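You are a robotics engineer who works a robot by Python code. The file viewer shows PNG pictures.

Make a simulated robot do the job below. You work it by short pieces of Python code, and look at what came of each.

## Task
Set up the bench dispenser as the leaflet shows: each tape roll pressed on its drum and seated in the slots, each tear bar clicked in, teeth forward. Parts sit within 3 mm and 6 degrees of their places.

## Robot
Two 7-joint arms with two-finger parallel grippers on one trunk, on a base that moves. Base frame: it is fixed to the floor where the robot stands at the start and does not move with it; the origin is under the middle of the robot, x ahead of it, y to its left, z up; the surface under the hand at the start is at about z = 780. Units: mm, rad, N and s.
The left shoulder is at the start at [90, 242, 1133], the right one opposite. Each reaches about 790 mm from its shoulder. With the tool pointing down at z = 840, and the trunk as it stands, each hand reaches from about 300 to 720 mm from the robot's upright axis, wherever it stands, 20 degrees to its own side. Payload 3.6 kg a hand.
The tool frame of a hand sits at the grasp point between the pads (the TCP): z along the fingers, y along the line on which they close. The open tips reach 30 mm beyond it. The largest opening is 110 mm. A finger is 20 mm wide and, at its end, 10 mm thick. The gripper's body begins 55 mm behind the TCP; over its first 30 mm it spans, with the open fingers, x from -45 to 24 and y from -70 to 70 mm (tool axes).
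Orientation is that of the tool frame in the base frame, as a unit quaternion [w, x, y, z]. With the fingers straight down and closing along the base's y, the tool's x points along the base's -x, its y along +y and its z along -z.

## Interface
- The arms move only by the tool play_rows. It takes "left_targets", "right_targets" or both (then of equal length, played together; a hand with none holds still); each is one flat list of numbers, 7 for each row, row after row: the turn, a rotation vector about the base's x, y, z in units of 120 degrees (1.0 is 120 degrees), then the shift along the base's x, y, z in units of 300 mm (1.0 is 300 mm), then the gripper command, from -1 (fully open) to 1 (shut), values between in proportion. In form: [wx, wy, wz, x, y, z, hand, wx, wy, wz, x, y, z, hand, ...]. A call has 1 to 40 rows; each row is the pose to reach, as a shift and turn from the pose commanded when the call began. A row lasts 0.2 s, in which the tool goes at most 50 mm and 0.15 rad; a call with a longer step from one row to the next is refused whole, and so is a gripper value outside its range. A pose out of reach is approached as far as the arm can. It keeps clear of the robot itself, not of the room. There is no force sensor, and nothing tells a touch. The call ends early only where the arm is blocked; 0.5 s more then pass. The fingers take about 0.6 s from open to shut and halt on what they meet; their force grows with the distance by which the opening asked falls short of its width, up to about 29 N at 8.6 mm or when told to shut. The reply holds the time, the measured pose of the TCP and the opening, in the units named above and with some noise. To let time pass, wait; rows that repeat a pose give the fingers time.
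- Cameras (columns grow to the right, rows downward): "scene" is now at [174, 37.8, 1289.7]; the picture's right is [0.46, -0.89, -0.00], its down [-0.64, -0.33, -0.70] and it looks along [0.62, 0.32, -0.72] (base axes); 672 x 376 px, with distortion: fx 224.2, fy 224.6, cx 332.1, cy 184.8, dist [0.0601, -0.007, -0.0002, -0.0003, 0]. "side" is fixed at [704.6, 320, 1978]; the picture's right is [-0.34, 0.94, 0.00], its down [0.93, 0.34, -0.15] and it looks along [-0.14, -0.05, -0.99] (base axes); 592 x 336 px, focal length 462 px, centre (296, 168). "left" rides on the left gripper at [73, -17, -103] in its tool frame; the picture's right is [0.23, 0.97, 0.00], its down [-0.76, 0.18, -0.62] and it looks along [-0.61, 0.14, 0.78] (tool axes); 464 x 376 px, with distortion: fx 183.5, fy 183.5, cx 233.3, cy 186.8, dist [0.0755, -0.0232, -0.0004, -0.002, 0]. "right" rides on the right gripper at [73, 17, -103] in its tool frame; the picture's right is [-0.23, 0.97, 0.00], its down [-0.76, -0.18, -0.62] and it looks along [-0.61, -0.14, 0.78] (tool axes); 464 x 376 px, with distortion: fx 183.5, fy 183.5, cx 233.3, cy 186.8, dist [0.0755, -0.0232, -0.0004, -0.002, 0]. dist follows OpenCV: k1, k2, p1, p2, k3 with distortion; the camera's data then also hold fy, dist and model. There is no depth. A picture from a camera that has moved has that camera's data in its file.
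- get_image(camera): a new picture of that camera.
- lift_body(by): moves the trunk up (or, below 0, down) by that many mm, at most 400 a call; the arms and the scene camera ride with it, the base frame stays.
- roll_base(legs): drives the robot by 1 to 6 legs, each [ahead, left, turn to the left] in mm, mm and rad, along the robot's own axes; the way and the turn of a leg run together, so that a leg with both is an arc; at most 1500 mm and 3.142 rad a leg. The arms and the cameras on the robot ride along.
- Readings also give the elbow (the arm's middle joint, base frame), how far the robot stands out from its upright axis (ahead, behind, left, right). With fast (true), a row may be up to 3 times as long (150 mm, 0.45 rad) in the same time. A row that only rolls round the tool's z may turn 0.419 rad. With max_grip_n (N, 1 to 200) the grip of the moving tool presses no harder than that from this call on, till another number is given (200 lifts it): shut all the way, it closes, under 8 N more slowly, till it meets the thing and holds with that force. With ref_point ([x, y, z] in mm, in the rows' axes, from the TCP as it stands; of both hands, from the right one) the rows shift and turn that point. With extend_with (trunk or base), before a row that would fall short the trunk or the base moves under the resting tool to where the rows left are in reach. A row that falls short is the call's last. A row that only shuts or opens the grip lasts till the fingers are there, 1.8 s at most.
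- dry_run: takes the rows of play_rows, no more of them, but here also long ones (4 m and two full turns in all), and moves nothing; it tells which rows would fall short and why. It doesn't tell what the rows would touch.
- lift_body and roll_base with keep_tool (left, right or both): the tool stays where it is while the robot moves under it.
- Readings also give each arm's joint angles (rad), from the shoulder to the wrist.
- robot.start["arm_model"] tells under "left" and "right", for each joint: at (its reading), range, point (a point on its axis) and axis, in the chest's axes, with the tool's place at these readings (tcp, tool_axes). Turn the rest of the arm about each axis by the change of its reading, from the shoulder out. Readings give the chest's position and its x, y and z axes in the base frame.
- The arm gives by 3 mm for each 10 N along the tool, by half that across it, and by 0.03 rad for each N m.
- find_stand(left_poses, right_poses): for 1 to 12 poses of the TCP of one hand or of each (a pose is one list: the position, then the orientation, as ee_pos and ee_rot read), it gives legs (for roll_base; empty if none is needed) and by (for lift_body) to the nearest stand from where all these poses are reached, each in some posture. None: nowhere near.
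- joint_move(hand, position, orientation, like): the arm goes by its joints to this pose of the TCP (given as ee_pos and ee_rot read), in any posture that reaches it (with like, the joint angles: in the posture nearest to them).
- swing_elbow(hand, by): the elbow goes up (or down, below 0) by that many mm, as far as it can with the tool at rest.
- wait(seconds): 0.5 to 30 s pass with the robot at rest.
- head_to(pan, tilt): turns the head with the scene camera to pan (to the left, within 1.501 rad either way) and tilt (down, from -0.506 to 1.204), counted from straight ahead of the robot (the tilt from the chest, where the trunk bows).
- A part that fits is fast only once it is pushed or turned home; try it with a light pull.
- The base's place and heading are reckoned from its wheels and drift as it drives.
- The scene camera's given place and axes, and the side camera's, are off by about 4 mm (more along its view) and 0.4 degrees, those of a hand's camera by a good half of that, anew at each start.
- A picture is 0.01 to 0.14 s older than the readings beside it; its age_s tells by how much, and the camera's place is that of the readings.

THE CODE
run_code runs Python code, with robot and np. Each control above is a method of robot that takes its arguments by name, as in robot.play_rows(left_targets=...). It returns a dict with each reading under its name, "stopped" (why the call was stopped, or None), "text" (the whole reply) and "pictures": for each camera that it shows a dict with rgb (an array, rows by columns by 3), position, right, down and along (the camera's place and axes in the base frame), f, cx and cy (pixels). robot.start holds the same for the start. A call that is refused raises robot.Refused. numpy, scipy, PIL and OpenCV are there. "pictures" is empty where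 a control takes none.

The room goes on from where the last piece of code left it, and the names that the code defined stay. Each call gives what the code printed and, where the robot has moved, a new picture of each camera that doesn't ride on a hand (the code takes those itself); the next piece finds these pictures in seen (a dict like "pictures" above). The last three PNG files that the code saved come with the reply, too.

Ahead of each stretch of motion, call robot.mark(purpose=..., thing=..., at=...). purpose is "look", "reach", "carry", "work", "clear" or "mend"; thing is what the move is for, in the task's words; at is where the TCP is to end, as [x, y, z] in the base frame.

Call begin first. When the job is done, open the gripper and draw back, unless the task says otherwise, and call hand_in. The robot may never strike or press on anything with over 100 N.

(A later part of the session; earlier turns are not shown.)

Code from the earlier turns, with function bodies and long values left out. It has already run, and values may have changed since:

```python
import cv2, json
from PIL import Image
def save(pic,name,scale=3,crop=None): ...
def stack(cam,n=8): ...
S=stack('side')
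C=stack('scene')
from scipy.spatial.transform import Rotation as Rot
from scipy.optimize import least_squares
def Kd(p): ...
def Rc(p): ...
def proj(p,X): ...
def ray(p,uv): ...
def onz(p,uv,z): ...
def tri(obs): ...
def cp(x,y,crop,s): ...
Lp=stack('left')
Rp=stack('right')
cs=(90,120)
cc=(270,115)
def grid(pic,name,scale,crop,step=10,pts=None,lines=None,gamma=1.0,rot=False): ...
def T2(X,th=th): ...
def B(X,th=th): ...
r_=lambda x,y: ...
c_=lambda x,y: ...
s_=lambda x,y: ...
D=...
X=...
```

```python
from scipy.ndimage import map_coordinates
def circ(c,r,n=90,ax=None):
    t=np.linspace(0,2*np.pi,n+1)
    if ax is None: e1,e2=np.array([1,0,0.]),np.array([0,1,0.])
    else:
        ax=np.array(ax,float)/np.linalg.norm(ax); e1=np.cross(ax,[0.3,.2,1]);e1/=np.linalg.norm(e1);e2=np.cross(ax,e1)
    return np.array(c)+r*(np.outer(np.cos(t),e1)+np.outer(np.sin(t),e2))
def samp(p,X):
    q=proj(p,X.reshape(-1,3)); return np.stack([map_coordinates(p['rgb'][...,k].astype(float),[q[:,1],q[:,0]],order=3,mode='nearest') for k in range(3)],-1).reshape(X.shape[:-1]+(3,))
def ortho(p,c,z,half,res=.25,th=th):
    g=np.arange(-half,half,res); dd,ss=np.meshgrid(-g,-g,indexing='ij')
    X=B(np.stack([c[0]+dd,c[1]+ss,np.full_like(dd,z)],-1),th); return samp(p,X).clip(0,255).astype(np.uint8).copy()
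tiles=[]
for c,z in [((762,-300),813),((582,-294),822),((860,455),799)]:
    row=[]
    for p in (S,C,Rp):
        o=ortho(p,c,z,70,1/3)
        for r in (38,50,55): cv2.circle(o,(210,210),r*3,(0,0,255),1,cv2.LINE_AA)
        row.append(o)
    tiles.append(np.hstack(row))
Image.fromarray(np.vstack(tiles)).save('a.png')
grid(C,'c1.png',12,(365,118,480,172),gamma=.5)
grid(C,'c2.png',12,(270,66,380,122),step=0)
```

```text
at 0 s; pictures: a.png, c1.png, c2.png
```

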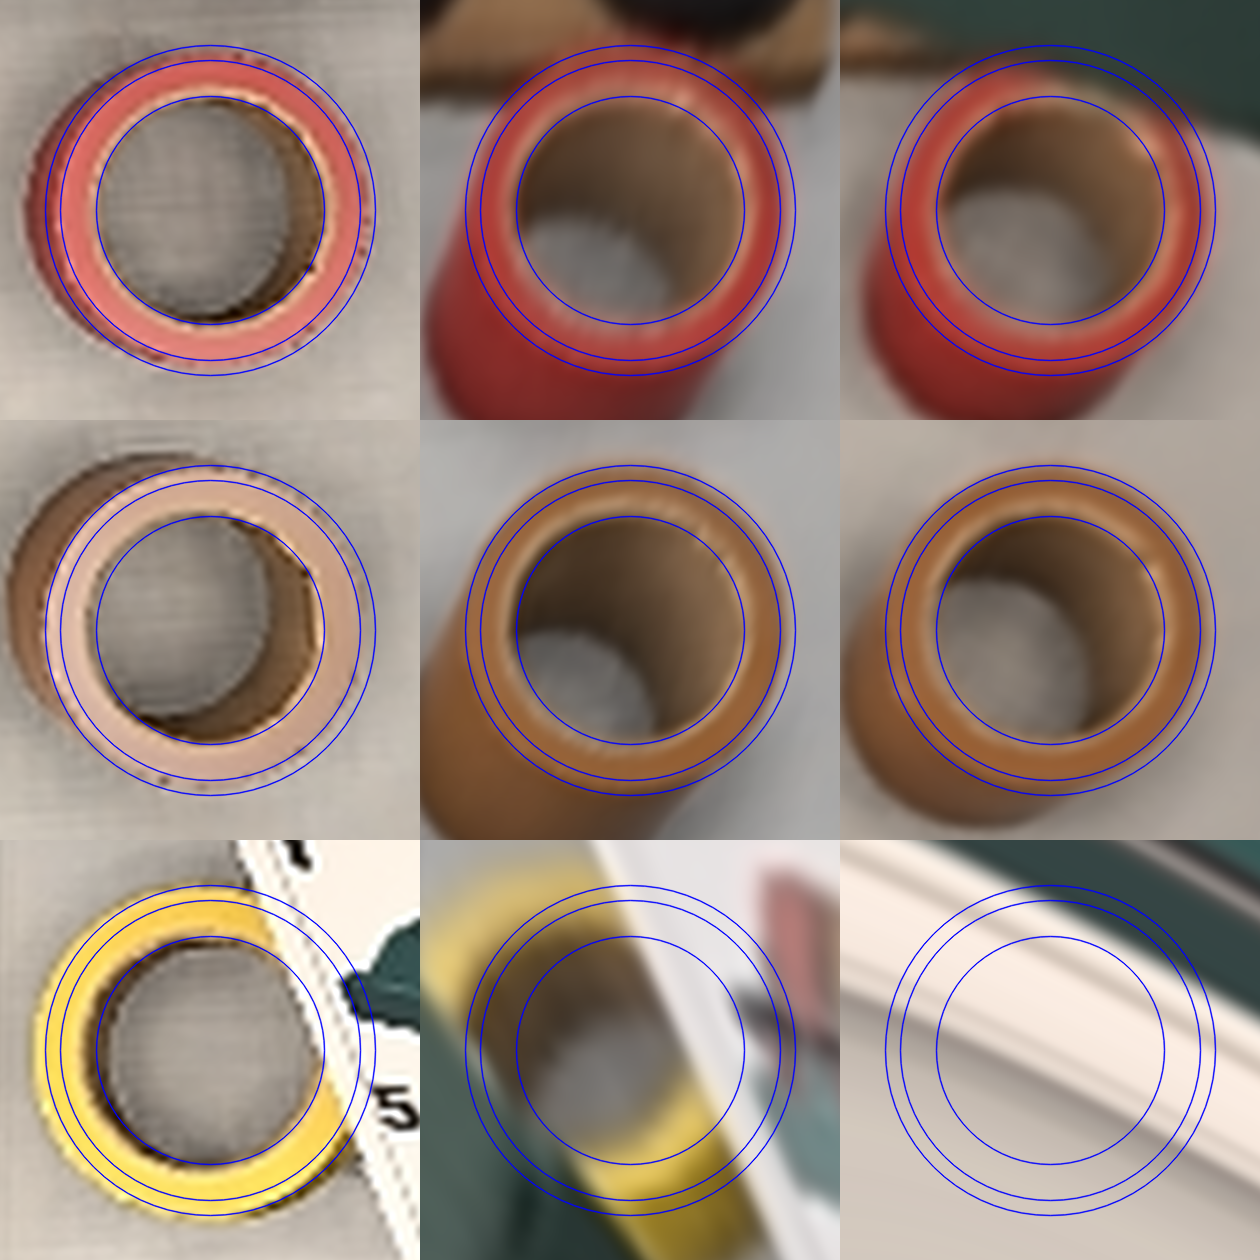

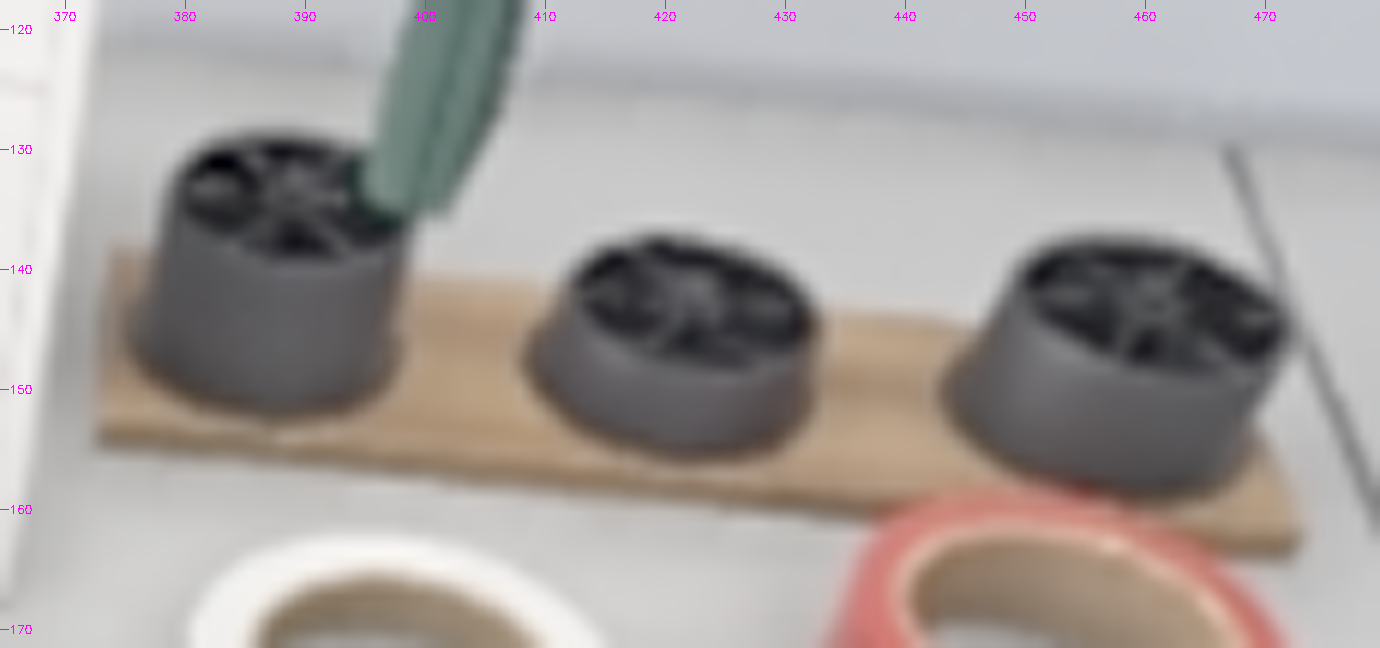

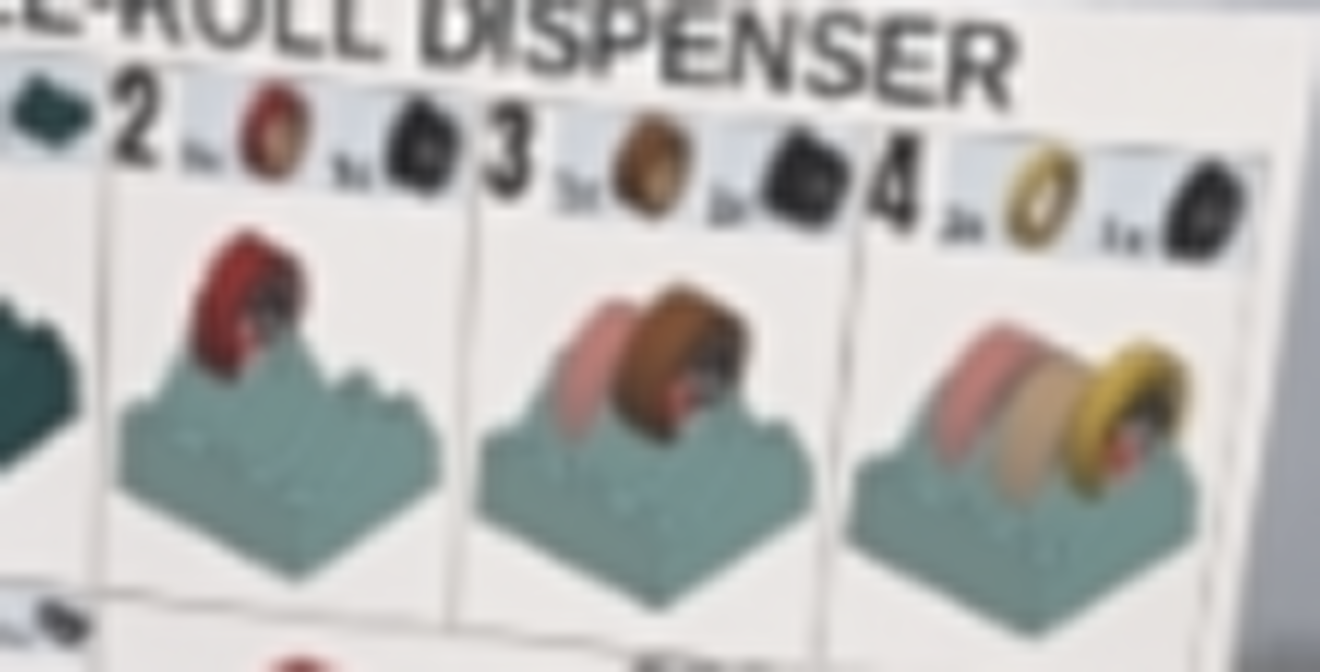

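```python
def edges(p,curve,win=2.5,feat=None,sign=0,closed=False):
    """image edge points near the projected 3D curve; returns pts, normals, strength"""
    q=proj(p,curve); t=np.gradient(q,axis=0); t/=np.linalg.norm(t,axis=1)[:,None]+1e-12; n=np.c_[t[:,1],-t[:,0]]
    u=np.arange(-win-.6,win+.61,.1); P=q[:,None,:]+u[None,:,None]*n[:,None,:]
    img=p['rgb'].astype(float)
    if feat is None:
        pr=np.stack([map_coordinates(img[...,k],[P[...,1],P[...,0]],order=3,mode='nearest') for k in range(3)],-1)
        g=np.linalg.norm(pr[:,12:]-pr[:,:-12],axis=-1)
    else:
        pr=map_coordinates(feat(img),[P[...,1],P[...,0]],order=3,mode='nearest'); g=pr[:,12:]-pr[:,:-12]; g=np.abs(g) if sign==0 else g*sign
    uu=u[6:-6]; i=g.argmax(1); ok=(i>0)&(i<len(uu)-1)
    return q+uu[i][:,None]*n,n,g.max(1)*ok
def arc(c,r,a0,a1,n=60):
    t=np.radians(np.linspace(a0,a1,n)); return B(np.array(c)+r*np.c_[np.cos(t),np.sin(t),0*t])
def fitarc(p,c,r,arcs,win=2.,feat=None,fixr=False,thr=8,sign=0):
    c=np.array(c,float)
    for it in range(3):
        E=[]
        for a in arcs:
            e,n,w=edges(p,arc(c,r,*a),win,feat,sign); E.append(e[w>thr])
        E=np.vstack(E); X=T2(onz(p,E,c[2]))[:,:2]
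        f=lambda v:np.linalg.norm(X-v[:2],axis=1)-(r if fixr else v[2])
        s=least_squares(f,[c[0],c[1],r],loss='soft_l1',f_scale=.5); c[:2]=s.x[:2]
        if not fixr: r=s.x[2]
    return c,round(r,2),round(np.std(f(s.x)),2),len(X)
blue=lambda im:im[...,2]
print('yellow out',fitarc(S,(860,457,799),56,[(-10,220)],feat=blue))
print('yellow in',fitarc(S,(860,457,799),39,[(-10,270)]))
for nm,c,r in [('red',(762,-300,813),52.5),('brown',(583,-292,822),52.5),('green',(579,-134,812),52.5),('white',(731,-135,800),55.5)]:
    print(nm,'out',fitarc(S,c,r,[(0,360)],win=1.2),'in',fitarc(S,c,38,[(0,360)],win=1.))
    print('   R out',fitarc(Rp,c,r,[(-90,90)],win=1.2),' C out',fitarc(C,c,r,[(-110,70)],win=1.2))
ls=[circ((0,0,z),r) for z,r in [(780,200),(100,300)]]
grid(S,'s1.png',4,(100,0,540,150),step=20,lines=ls)
grid(C,'c1.png',5,(380,0,620,170),step=20)
grid(C,'c2.png',5,(50,20,270,220),step=20)
```

```text
yellow out (array([860.15, 455.86, 799.  ]), np.float64(58.13), np.float64(2.05), 59)
yellow in (array([858.97, 458.02, 799.  ]), np.float64(39.08), np.float64(0.88), 60)
red out (array([ 761.62, -300.92,  813.  ]), np.float64(52.36), np.float64(0.78), 60) in (array([ 761.98, -300.06,  813.  ]), np.float64(38.15), np.float64(0.37), 60)
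   R out (array([ 760.56, -300.43,  813.  ]), np.float64(51.62), np.float64(1.74), 35)  C out (array([ 768.1 , -300.87,  813.  ]), np.float64(50.76), np.float64(1.9), 54)
brown out (array([ 582.49, -291.8 ,  822.  ]), np.float64(52.96), np.float64(0.89), 60) in (array([ 583.17, -290.83,  822.  ]), np.float64(38.63), np.float64(0.52), 60)
   R out (array([ 583.05, -292.41,  822.  ]), np.float64(53.57), np.float64(0.39), 59)  C out (array([ 583.33, -292.13,  822.  ]), np.float64(53.82), np.float64(0.26), 60)
green out (array([ 579.73, -134.58,  812.  ]), np.float64(52.05), np.float64(0.77), 59) in (array([ 580.6 , -134.45,  812.  ]), np.float64(38.41), np.float64(0.46), 60)
   R out (array([ 579.41, -134.71,  812.  ]), np.float64(52.43), np.float64(0.27), 60)  C out (array([ 577.92, -132.99,  812.  ]), np.float64(52.76), np.float64(0.47), 60)
white out (array([ 730.92, -136.85,  800.  ]), np.float64(55.19), np.float64(0.38), 60) in (array([ 731.4 , -136.19,  800.  ]), np.float64(39.99), np.float64(0.58), 60)
   R out (array([ 730.91, -136.8 ,  800.  ]), np.float64(55.44), np.float64(0.32), 60)  C out (array([ 731.36, -133.96,  800.  ]), np.float64(56.28), np.float64(0.42), 60)
at 0 s; pictures: s1.png, c1.png, c2.png
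```

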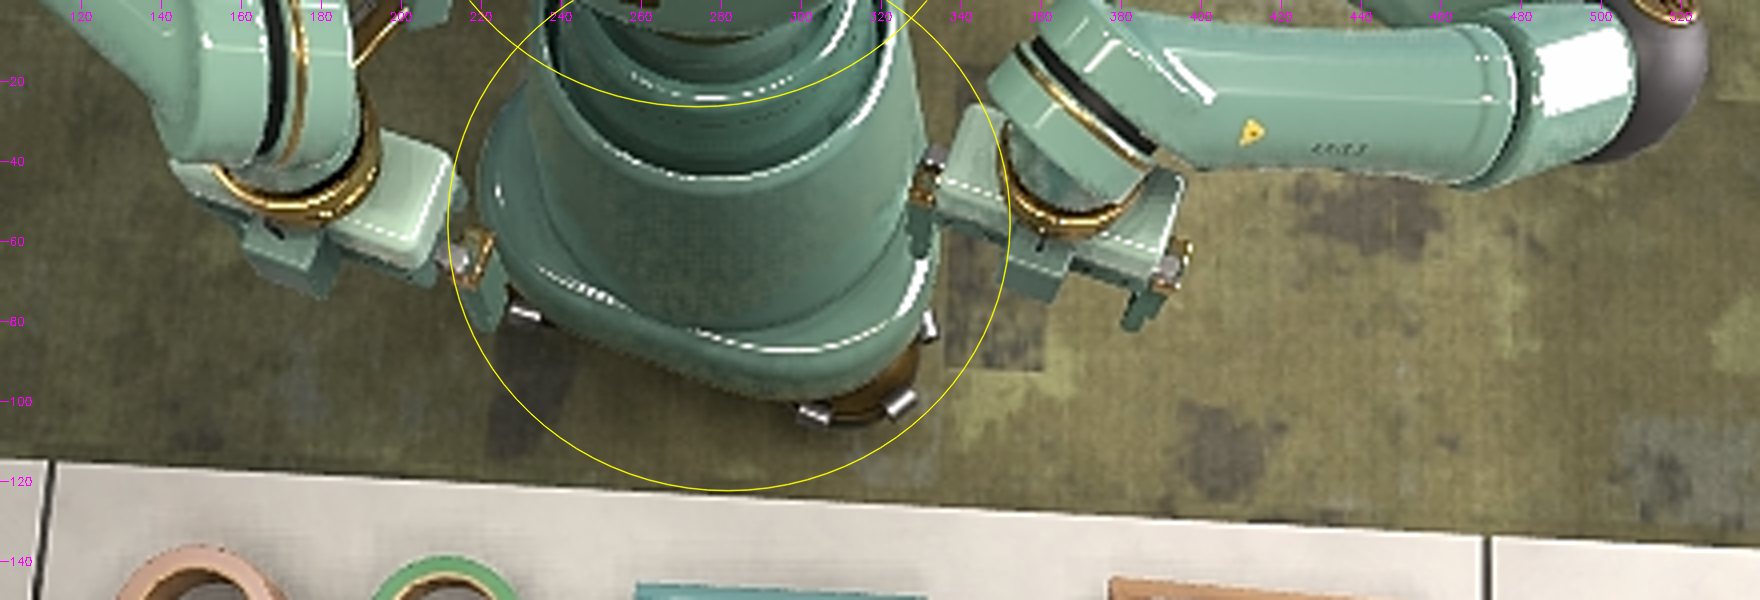

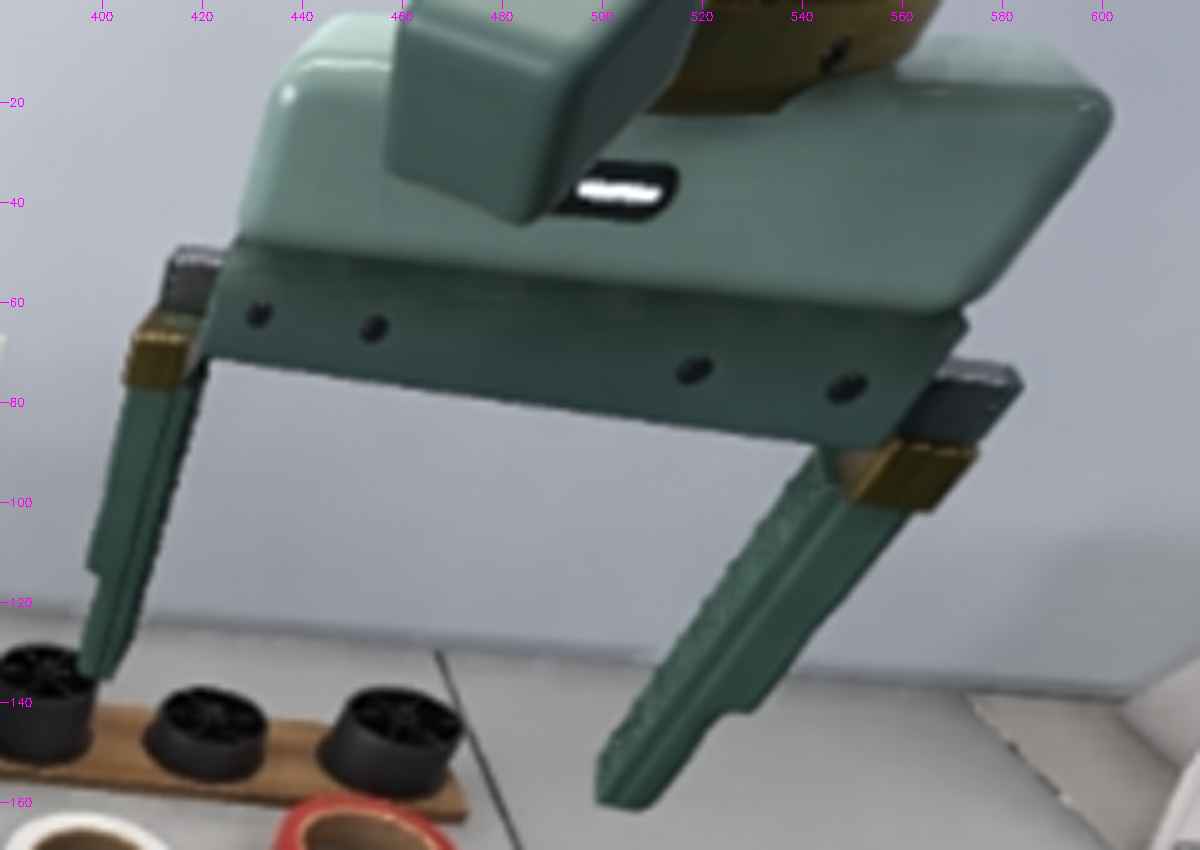

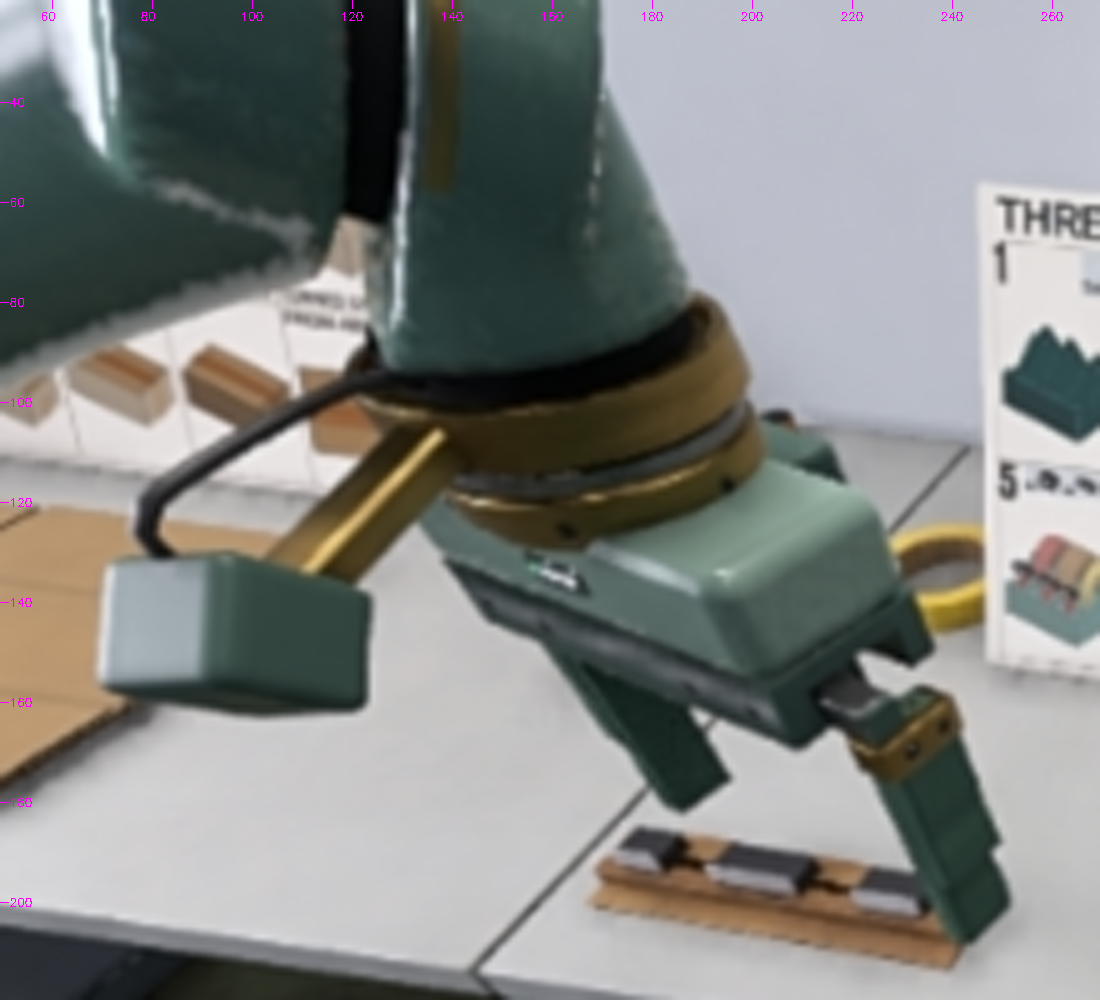

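```python
for z in (400,500,600,700):
    print(z,proj(S,[(0,0,z)]),T2(onz(S,(277,45),z)),T2(onz(S,(238,5),z)))
print('legs',[T2(onz(C,uv,0)) for uv in [(414,332),(438,336),(248,297),(230,293)]])
AM=robot.start['arm_model']
def fk(h,q,full=False):
    m=AM[h]; R=np.eye(3); t=np.zeros(3); pts=[];axs=[]
    for i in range(7):
        a=R@np.array(m['axis'][i]); a/=np.linalg.norm(a); p=R@np.array(m['point'][i])+t
        pts.append(p);axs.append(a)
        Q=Rot.from_rotvec(a*(q[i]-m['at'][i])).as_matrix(); R=Q@R; t=Q@(t-p)+p
    P=R@np.array(m['tcp'])+t; A=R@np.array(m['tool_axes']).T
    return (P,A,np.array(pts),np.array(axs)) if full else (P,A)
st=robot.start
CP=np.array(st['chest position']);CA=np.array(st['chest axes']).T
for h in('left','right'):
    P,A,pts,_=fk(h,st[h+'_joint angles'],True); print(h,CP+CA@P,st[h+'_ee_pos'],(CP+pts@CA.T), st[h+'_elbow'])
def ik(h,P,A,q0,stand=(0,0,0),n=60,dz=0):
    # P,A in table frame, stand=(d,s,heading) in table frame
    Rz=Rot.from_euler('z',stand[2]).as_matrix(); cp_=np.array([stand[0],stand[1],dz])+Rz@(CP-[-1,1.6,0]); ca=Rz@CA
    Pc=ca.T@(P-cp_); Ac=ca.T@A; lo,hi=np.array(AM[h]['range']).T; q=np.array(q0,float)
    for it in range(n):
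        p,a,pts,axs=fk(h,q,True)
        e=np.r_[(Pc-p)/200,Rot.from_matrix(Ac@a.T).as_rotvec()]
        if np.linalg.norm(e)<2e-4: break
        J=np.vstack([np.cross(axs,p-pts).T/200,axs.T]); act=np.ones(7)
        for k in range(3):
            Jw=J*act; dq=Jw.T@np.linalg.solve(Jw@Jw.T+1e-3*np.eye(6),e)
            bad=((q+dq>hi-.02)&(dq>0)|(q+dq<lo+.02)&(dq<0))&(act>0)
            if not bad.any(): break
            act[bad]=0
        q=np.clip(q+dq*min(1,.4/(np.abs(dq).max()+1e-9)),lo+.02,hi-.02)
    return q,np.linalg.norm(e),cp_+ca@pts[3]
def frame(z,x):
    z=np.array(z,float);z/=np.linalg.norm(z);x=np.array(x,float);x-=z*(x@z);x/=np.linalg.norm(x);return np.c_[x,np.cross(z,x),z]
def tiltA(al,yaw):
    # fingers point down and toward horizontal direction yaw (deg, 0=+d, 90=+s); camera on top
    a,y=np.radians(al),np.radians(yaw); f=np.array([np.cos(y),np.sin(y),0]); u=np.array([0,0,1.])
    return frame(np.sin(a)*f-np.cos(a)*u,np.cos(a)*f+np.sin(a)*u)
def placeA(al,roll):
    a=np.radians(al); av=np.array([0,-1.,0]); b=np.array([np.sin(np.radians(roll)),0,np.cos(np.radians(roll))])
    return frame(-(np.cos(a)*av+np.sin(a)*b),np.sin(a)*av-np.cos(a)*b)
from scipy.spatial.transform import Slerp
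def follow(h,q,wps,stand,verbose=True):
    for i in range(1,len(wps)):
        (n0,p0,a0),(n1,p1,a1)=wps[i-1],wps[i]; sl=Slerp([0,1],Rot.from_matrix([a0,a1])); me=0
        for t in np.linspace(0,1,16)[1:]:
            q,e,el=ik(h,np.array(p0)*(1-t)+np.array(p1)*t,sl(t).as_matrix(),q,stand); me=max(me,e)
        if verbose: print(f'{n1:10s} err {me:.3f} {e:.3f}',q,'elbow',el.round())
    return q
stand=(230,-50,0)
A0=frame((0,0,-1),(-1,0,0))
w=[('start',(230+466,-50+18,1142),A0),('mid',(720,-250,1000),frame((.3,0,-1),(0,1,0))),('red',(746,-305,815),tiltA(55,20)),('drumR',(869,-341,825),tiltA(55,20)),('up',(760,-200,960),tiltA(45,20)),('bayL',(672,125,875),placeA(55,12)),('up',(672,50,980),placeA(55,12)),('brown',(570,-303,820),tiltA(55,45)),('up',(700,-250,950),tiltA(55,45)),('drumL',(872,-108,830),tiltA(55,45)),('up',(750,-120,960),tiltA(45,45)),('bayM',(672,60,875),placeA(55,12))]
q=follow('right',st['right_joint angles'],w,stand)
print(robot.dry_run(right_targets=[0,0,0,0,-.3,-.3,-1])['text'])
```

```text
400 [[279.23  21.31]] [ 90.7   -3.93 400.  ] [ -56.89 -153.19  400.  ]
500 [[278.18   7.8 ]] [133.65   2.15 500.  ] [  -4.59 -137.65  500.  ]
600 [[276.98  -7.52]] [176.59   8.22 600.  ] [  47.71 -122.11  600.  ]
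700 [[275.62 -25.04]] [219.54  14.3  700.  ] [ 100.   -106.58  700.  ]
legs [array([ 507.52, -359.66,    0.  ]), array([ 512.9 , -469.11,    0.  ]), array([516.9 , 496.37,   0.  ]), array([521.03, 599.77,   0.  ])]
left [ 319.86  318.95 1045.69] [321.0, 318.3, 1044.1] [[  90.06  174.1  1133.35]
 [  90.06  242.1  1133.34]
 [ 106.38  334.2  1129.75]
 [ 170.28  545.   1134.44]
 [ 233.84  483.2  1173.07]
 [ 320.08  319.01 1235.7 ]
 [ 320.09  318.99 1180.71]] [170.1, 542.5, 1133.7]
right [ 464.96   18.84 1144.83] [465.5, 18.5, 1142.7] [[  90.04 -173.3  1133.32]
 [  90.04 -241.3  1133.33]
 [ 167.06 -251.42 1185.56]
 [ 351.81 -246.25 1305.53]
 [ 403.4  -167.06 1325.99]
 [ 464.78   18.73 1334.81]
 [ 464.77   18.76 1279.85]] [352.6, -246.7, 1305.0]
mid        err 0.000 0.000 [ 2.12  0.85 -1.82  2.1  -2.14  1.64 -0.81] elbow [ 537. -509. 1204.]
red        err 0.114 0.109 [ 0.08  0.52 -0.07  2.08 -2.83  1.08 -0.34] elbow [ 336. -511.  909.]
drumR      err 0.094 0.000 [ 0.59  0.64 -0.38  1.6  -2.64  0.92 -0.27] elbow [ 445. -469.  906.]
up         err 0.000 0.000 [ 1.42  0.88 -1.31  2.22 -2.84  1.48  0.6 ] elbow [ 531. -515. 1064.]
bayL       err 0.000 0.000 [ 0.97 -0.21 -0.86  1.36 -2.77  1.87  2.14] elbow [ 546. -207.  932.]
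up         err 0.000 0.000 [ 1.13 -0.03 -0.78  1.66 -2.68  2.16  2.19] elbow [ 584. -263.  965.]
brown      err 0.183 0.000 [-0.43  0.37  0.34  2.39 -2.33  1.29 -1.17] elbow [ 174. -415.  885.]
up         err 0.000 0.000 [ 0.34  0.55 -0.    2.35 -2.64  1.67 -0.69] elbow [ 389. -455.  874.]
drumL      err 0.000 0.000 [ 0.7   0.07 -0.34  1.45 -2.82  1.21 -0.82] elbow [ 494. -306.  873.]
up         err 0.000 0.000 [ 0.96  0.52 -0.74  2.12 -2.84  1.7  -0.21] elbow [ 531. -431.  946.]
bayM       err 0.000 0.000 [ 0.89 -0.07 -0.77  1.57 -2.84  2.04  2.03] elbow [ 534. -250.  907.]
every row is in reach
at 0 s; pictures: scene, side
```

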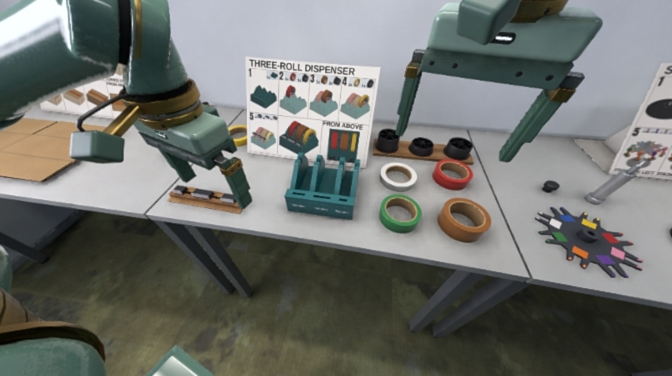

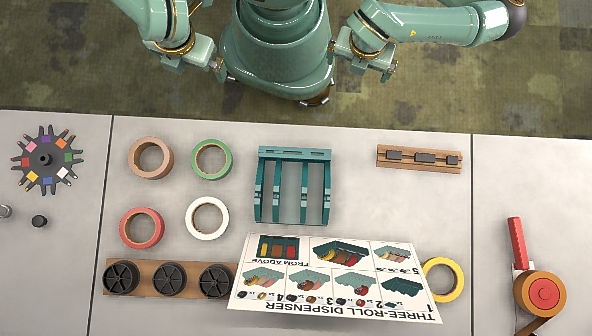

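```python
rng=np.random.default_rng(0)
def sols(h,P,A,stand,n=60):
    lo,hi=np.array(AM[h]['range']).T; out=[]
    for i in range(n):
        q0=rng.uniform(lo,hi); q0[0]=rng.uniform(-.5,2.6);q0[1]=rng.uniform(0,1.6);q0[2]=rng.uniform(-2.3,.3); q0[3]=1.6
        q,e,el=ik(h,np.array(P,float),A,q0,stand,n=40)
        if e<1e-3 and abs(q[2])<2.5 and q[1]<1.75: out.append((q,el))
    return out
def show(h,nm,P,A,stand,n=60):
    o=sols(h,P,A,stand,n); print('--',nm,len(o))
    for sg in (1,-1):
        b=sorted([x for x in o if x[0][5]*sg>0],key=lambda x:x[1][2]); last=-1
        for q,el in b:
            if el[2]>last+60 and el[2]>880: print('   ',sg,q,el.round()); last=el[2]
for n_,p_,a_ in w:
    if n_ not in('up','mid'): show('right',n_,p_,a_,stand,40)
```

```text
-- start 7
    1 [ 2.22  0.11 -1.53  1.39 -1.89  2.16 -2.57] [ 602. -299. 1272.]
    1 [ 2.51  0.07 -1.92  1.39 -1.35  1.79 -2.55] [ 559. -287. 1337.]
    -1 [ 2.36  0.11 -1.72  1.39  2.81 -1.96  1.9 ] [ 583. -297. 1305.]
-- red 10
    1 [ 1.51  1.13 -2.03  2.08  2.8   0.75  1.47] [ 469. -564. 1080.]
    -1 [ 0.22  0.8  -0.38  2.08  0.67 -0.91 -2.52] [ 353. -509.  908.]
    -1 [ 0.7   1.12 -1.07  2.08  0.35 -0.75 -1.9 ] [ 410. -563. 1002.]
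    -1 [ 1.57  1.12 -2.1   2.08  0.02 -0.75 -1.24] [ 474. -562. 1087.]
-- drumR 18
    1 [ 0.54  0.49 -0.19  1.6  -2.72  1.05 -0.47] [ 441. -434.  880.]
    1 [ 0.73  0.81 -0.69  1.6  -2.58  0.74  0.03] [ 456. -506.  948.]
    -1 [ 0.64  0.71 -0.5   1.6   0.98 -0.84 -2.85] [ 448. -486.  922.]
    -1 [ 0.92  0.92 -1.02  1.6   0.86 -0.59 -2.52] [ 471. -527.  988.]
    -1 [ 1.44  0.98 -1.76  1.6   0.47 -0.39 -1.89] [ 506. -536. 1064.]
    -1 [ 1.88  0.81 -2.45  1.6  -0.27 -0.39 -0.79] [ 550. -507. 1138.]
-- bayL 15
    1 [ 1.07 -0.14 -1.    1.36 -2.55  1.72  2.28] [ 566. -226.  950.]
    1 [ 1.48 -0.01 -1.55  1.36 -1.83  1.15  2.58] [ 620. -260. 1045.]
    1 [ 2.01 -0.2  -2.26  1.36 -0.5   0.56  2.22] [ 618. -209. 1187.]
    -1 [ 0.84 -0.34 -0.66  1.36  1.44 -2.09  0.17] [ 513. -172.  917.]
    -1 [ 1.36 -0.02 -1.38  1.36  1.84 -1.32  0.12] [ 608. -257. 1014.]
-- brown 4
    1 [ 0.91  1.57 -1.69  2.39  2.39  0.29  1.53] [ 338. -605. 1108.]
    -1 [ 0.47  1.57 -1.24  2.39 -0.6  -0.29 -1.47] [ 338. -605. 1108.]
-- drumL 33
    1 [ 0.74  0.17 -0.46  1.45 -2.73  1.13 -0.7 ] [ 502. -332.  881.]
    1 [ 1.12  0.5  -1.21  1.45 -2.41  0.65 -0.03] [ 556. -419.  969.]
    1 [ 1.4   0.54 -1.65  1.45 -2.41  0.41  0.42] [ 584. -428. 1030.]
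    1 [ 1.83  0.35 -2.36  1.45  2.63  0.25  2.29] [ 621. -382. 1132.]
    -1 [ 0.96  0.42 -0.94  1.45  1.08 -0.82 -2.98] [ 537. -400.  932.]
    -1 [ 1.24  0.53 -1.4   1.45  1.04 -0.55 -2.71] [ 569. -426.  996.]
    -1 [ 1.66  0.47 -2.06  1.45  0.42 -0.24 -1.78] [ 608. -412. 1089.]
-- bayM 19
    1 [ 0.96 -0.   -0.87  1.57 -2.67  1.91  2.16] [ 550. -269.  921.]
    1 [ 1.42  0.19 -1.48  1.57 -1.9   1.22  2.56] [ 615. -324. 1031.]
    1 [ 1.68  0.18 -1.8   1.57 -1.52  0.9   2.61] [ 631. -320. 1099.]
    1 [ 2.07 -0.03 -2.31  1.57 -0.45  0.48  2.14] [ 624. -262. 1206.]
    -1 [ 0.7  -0.33 -0.46  1.57  1.56 -2.45  0.28] [ 485. -180.  891.]
    -1 [ 1.19  0.14 -1.18  1.57  1.8  -1.54  0.18] [ 589. -309.  971.]
    -1 [ 1.43  0.19 -1.48  1.57  1.92 -1.21  0.09] [ 616. -325. 1032.]
    -1 [ 1.81  0.13 -1.97  1.57  2.26 -0.74 -0.19] [ 634. -308. 1136.]
at 0 s; pictures: none, as the robot has not moved
```

```python
for uv,z in [((312,106),75),((328,100),90),((302,104),90),((300,99),200),((228,79),90),((220,45),200),((255,88),200),((334,60),200)]:
    X=onz(S,uv,z); print(uv,X,np.hypot(*X[:2]).round())
def vertA(yaw): # camera (tool x) toward horizontal direction yaw
    y=np.radians(yaw); return frame((0,0,-1),(np.cos(y),np.sin(y),0))
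def dirv(yaw): y=np.radians(yaw); return np.array([np.cos(y),np.sin(y),0])
SA=(230,-50,0); SB=(235,-215,0)
show('left','yellow cam near',np.array([859,458,813])+28*dirv(125),vertA(125),SA,30)
show('left','yellow cam far',np.array([859,458,813])+28*dirv(135),vertA(-45),SA,30)
show('left','drumM cam near',np.array([885,-217,823])+28*dirv(160),vertA(160),SB,30)
show('left','drumM cam far',np.array([885,-217,823])+28*dirv(160),vertA(-20),SB,30)
show('right','drumM cam near',np.array([885,-217,823])+28*dirv(-150),vertA(-150),SB,30)
show('right','bayR',(672,-3,885),frame((0,1,0),(0,0,1)),SB,30)
show('left','bar far',(555,490,830),vertA(180),SB,30)
show('left','bar sock',(560,18,870),vertA(180),SB,30)
grid(C,'c1.png',8,(380,250,540,350),step=20,gamma=.6)
```

```text
(312, 106) [165.96 197.15  75.  ] 258.0
(328, 100) [122.52 252.92  90.  ] 281.0
(302, 104) [176.38 155.5   90.  ] 235.0
(300, 99) [190.54 150.63 200.  ] 243.0
(228, 79) [ 180.37 -177.86   90.  ] 253.0
(220, 45) [  88.17 -231.13  200.  ] 247.0
(255, 88) [209.07 -33.89 200.  ] 212.0
(334, 60) [ -9.15 224.35 200.  ] 225.0
-- yellow cam near 0
-- yellow cam far 0
-- drumM cam near 5
    1 [ 1.27 -0.34 -0.3   0.54  2.58  2.02  2.56] [ 596.  -86. 1020.]
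    -1 [ 1.31 -0.27 -0.59  0.54  1.07 -1.99  0.83] [ 603.  -72. 1024.]
-- drumM cam far 16
    1 [ 1.47 -0.15 -1.28  0.54 -2.57  1.79 -0.23] [ 619.  -50. 1051.]
    -1 [ 1.35 -0.22 -0.78  0.54  1.25 -1.95 -2.28] [ 608.  -64. 1029.]
-- drumM cam near 12
    1 [ 1.27 -0.34 -0.24  0.55  2.51  2.03  2.35] [ 595. -346. 1018.]
    -1 [ 1.27 -0.32 -0.33  0.56  0.83 -2.03  0.6 ] [ 597. -352. 1018.]
    -1 [ 1.61 -0.13 -1.8   0.56  2.13 -1.59  0.64] [ 627. -388. 1079.]
-- bayR 15
    1 [ 0.84  0.03 -1.14  1.37 -1.24  0.56 -1.58] [ 524. -442.  891.]
    1 [ 1.2   0.1  -1.64  1.37  0.14  0.35 -2.46] [ 588. -459.  962.]
    1 [ 1.69 -0.14 -2.38  1.37  1.33  0.93  2.96] [ 630. -395. 1088.]
    -1 [ 1.21  0.1  -1.66  1.37 -2.76 -0.36  0.82] [ 590. -459.  965.]
    -1 [ 1.51  0.   -2.08  1.37 -1.75 -0.64  0.3 ] [ 624. -434. 1038.]
-- bar far 13
    1 [0.46 0.78 0.84 1.19 2.4  2.55 1.17] [399. 260. 939.]
    1 [ 0.1   1.71 -0.58  1.19 -1.46  1.2   2.27] [ 353.  337. 1160.]
    -1 [ 0.46  0.78  0.84  1.19  1.31 -2.55  0.08] [399. 260. 939.]
    -1 [-0.07  1.17  0.5   1.19  1.78 -1.97  0.1 ] [ 322.  318. 1021.]
    -1 [ 1.63  1.64 -1.85  1.19  2.15 -1.4  -0.09] [ 331.  339. 1124.]
-- bar sock 0
at 0 s; pictures: c1.png
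```

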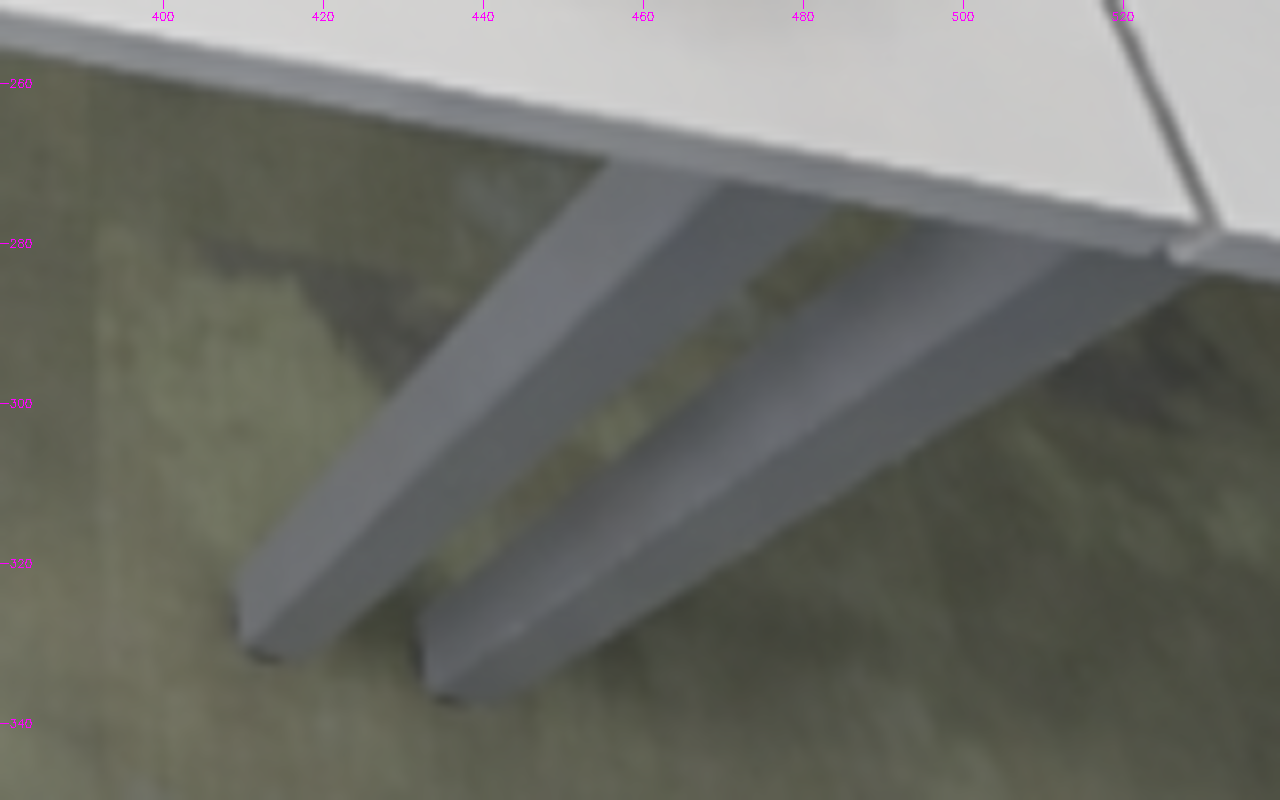

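```python
def q2m(q): return Rot.from_quat([q[1],q[2],q[3],q[0]]).as_matrix()
def m2q(A): x,y,z,w_=Rot.from_matrix(A).as_quat(); return [float(w_),float(x),float(y),float(z)]
def box(x0,x1,y0,y1,z0,z1):
    L=[]
    for z in(z0,z1): L.append([(x0,y0,z),(x1,y0,z),(x1,y1,z),(x0,y1,z),(x0,y0,z)])
    for x in(x0,x1):
        for y in(y0,y1): L.append([(x,y,z0),(x,y,z1)])
    return [dens(l) for l in L]
def dens(l,n=8):
    l=np.array(l,float); return np.vstack([l[i]+np.outer(np.linspace(0,1,n),l[i+1]-l[i]) for i in range(len(l)-1)])
TC={}
for h,p in(('left',Lp),('right',Rp)):
    A=q2m(st[h+'_ee_rot']); P=np.array(st[h+'_ee_pos'])
    t=dict(p); t['position']=A.T@(p['position']-P)
    for k in('right','down','along'): t[k]=A.T@p[k]
    print(h,t['position'],Rc(t).round(4).tolist(), Rc(p).tolist(),p['position']); TC[h]=t
fl=box(-10,10,55,65,-55,30)+box(-10,10,-65,-55,-55,30)
grid(TC['right'],'r1.png',9,(70,150,190,260),lines=fl,gamma=.6)
grid(TC['right'],'r2.png',9,(295,115,435,225),lines=fl,gamma=.6)
```

```text
left [  74.93  -15.45 -102.6 ] [[0.2269, 0.974, 0.0008], [-0.7624, 0.1781, -0.6223], [-0.6062, 0.1405, 0.7828]] [[-0.2288, 0.9735, -0.0008], [0.762, 0.1796, 0.6223], [0.6059, 0.1417, -0.7828]] [ 246.1  302.7 1146.7]
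right [  72.27   16.64 -102.9 ] [[-0.231, 0.9729, -0.0002], [-0.7609, -0.1808, -0.623], [-0.6062, -0.1438, 0.7822]] [[0.2291, 0.9734, 0.0002], [0.7613, -0.1793, 0.623], [0.6065, -0.1426, -0.7822]] [ 393.2   35.  1245.6]
at 0 s; pictures: r1.png, r2.png
```

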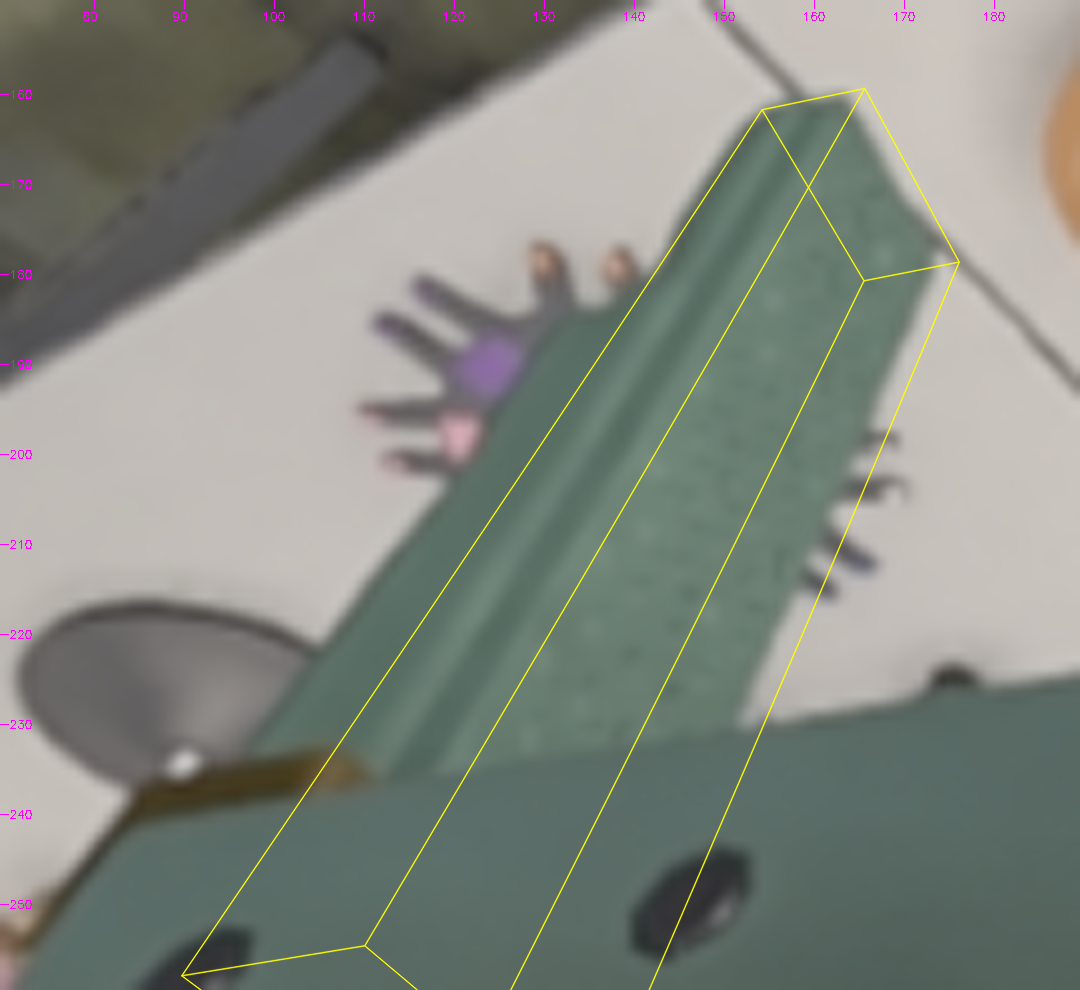

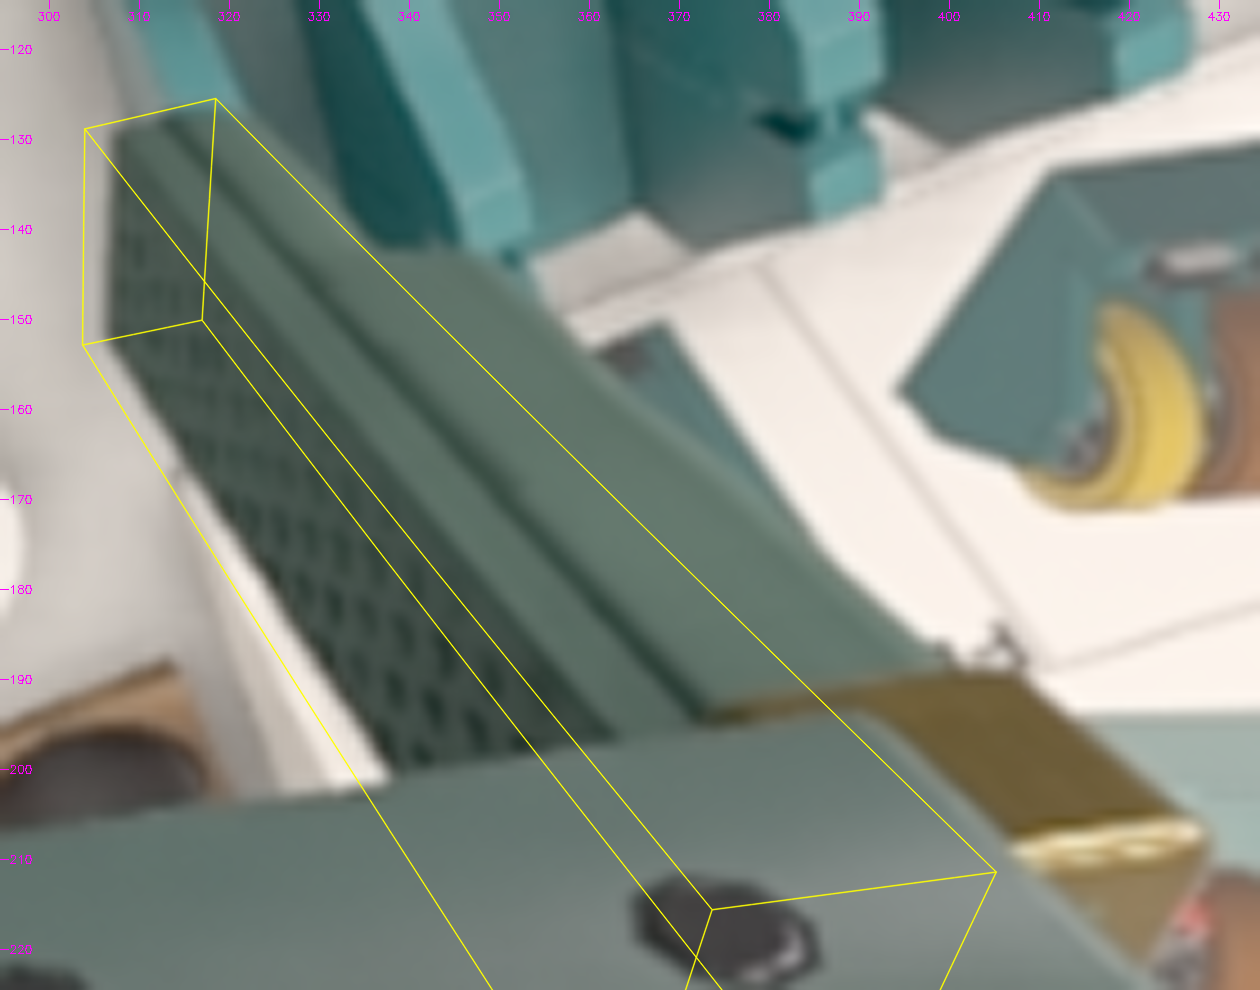

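```python
for i in range(4):
    p=robot.get_image(camera='left')['pictures']['left']; print(p['position'],p['along'].tolist())
print(robot.dry_run(left_targets=[0,0,0,0,0,.1,-1]).keys())
for h,sg in(('left',-1),('right',1)):
    TC[h]['position']=np.array([73.,17*sg,-103]); 
    TC[h]['right']=np.array([-.229*sg,.9734,0]);TC[h]['down']=np.array([-.7615,-.1793*sg,-.6228]);TC[h]['along']=np.array([-.6063,-.1425*sg,.7824])
fl=box(-10,10,57,65,-55,30)+box(-10,10,-65,-57,-55,30)
grid(TC['left'],'r1.png',9,(40,120,180,230),lines=fl,gamma=.6)
grid(TC['left'],'r2.png',9,(280,150,400,265),lines=fl,gamma=.6)
```

```text
[ 246.1  302.7 1146.7] [0.6059, 0.1417, -0.7828]
[ 246.1  302.7 1146.7] [0.6059, 0.1417, -0.7828]
[ 246.1  302.7 1146.7] [0.6059, 0.1417, -0.7828]
[ 246.1  302.7 1146.7] [0.6059, 0.1417, -0.7828]
dict_keys(['stopped', 'text', 'every row is in reach', 'pictures'])
at 0 s; pictures: scene, side, r1.png, r2.png
```

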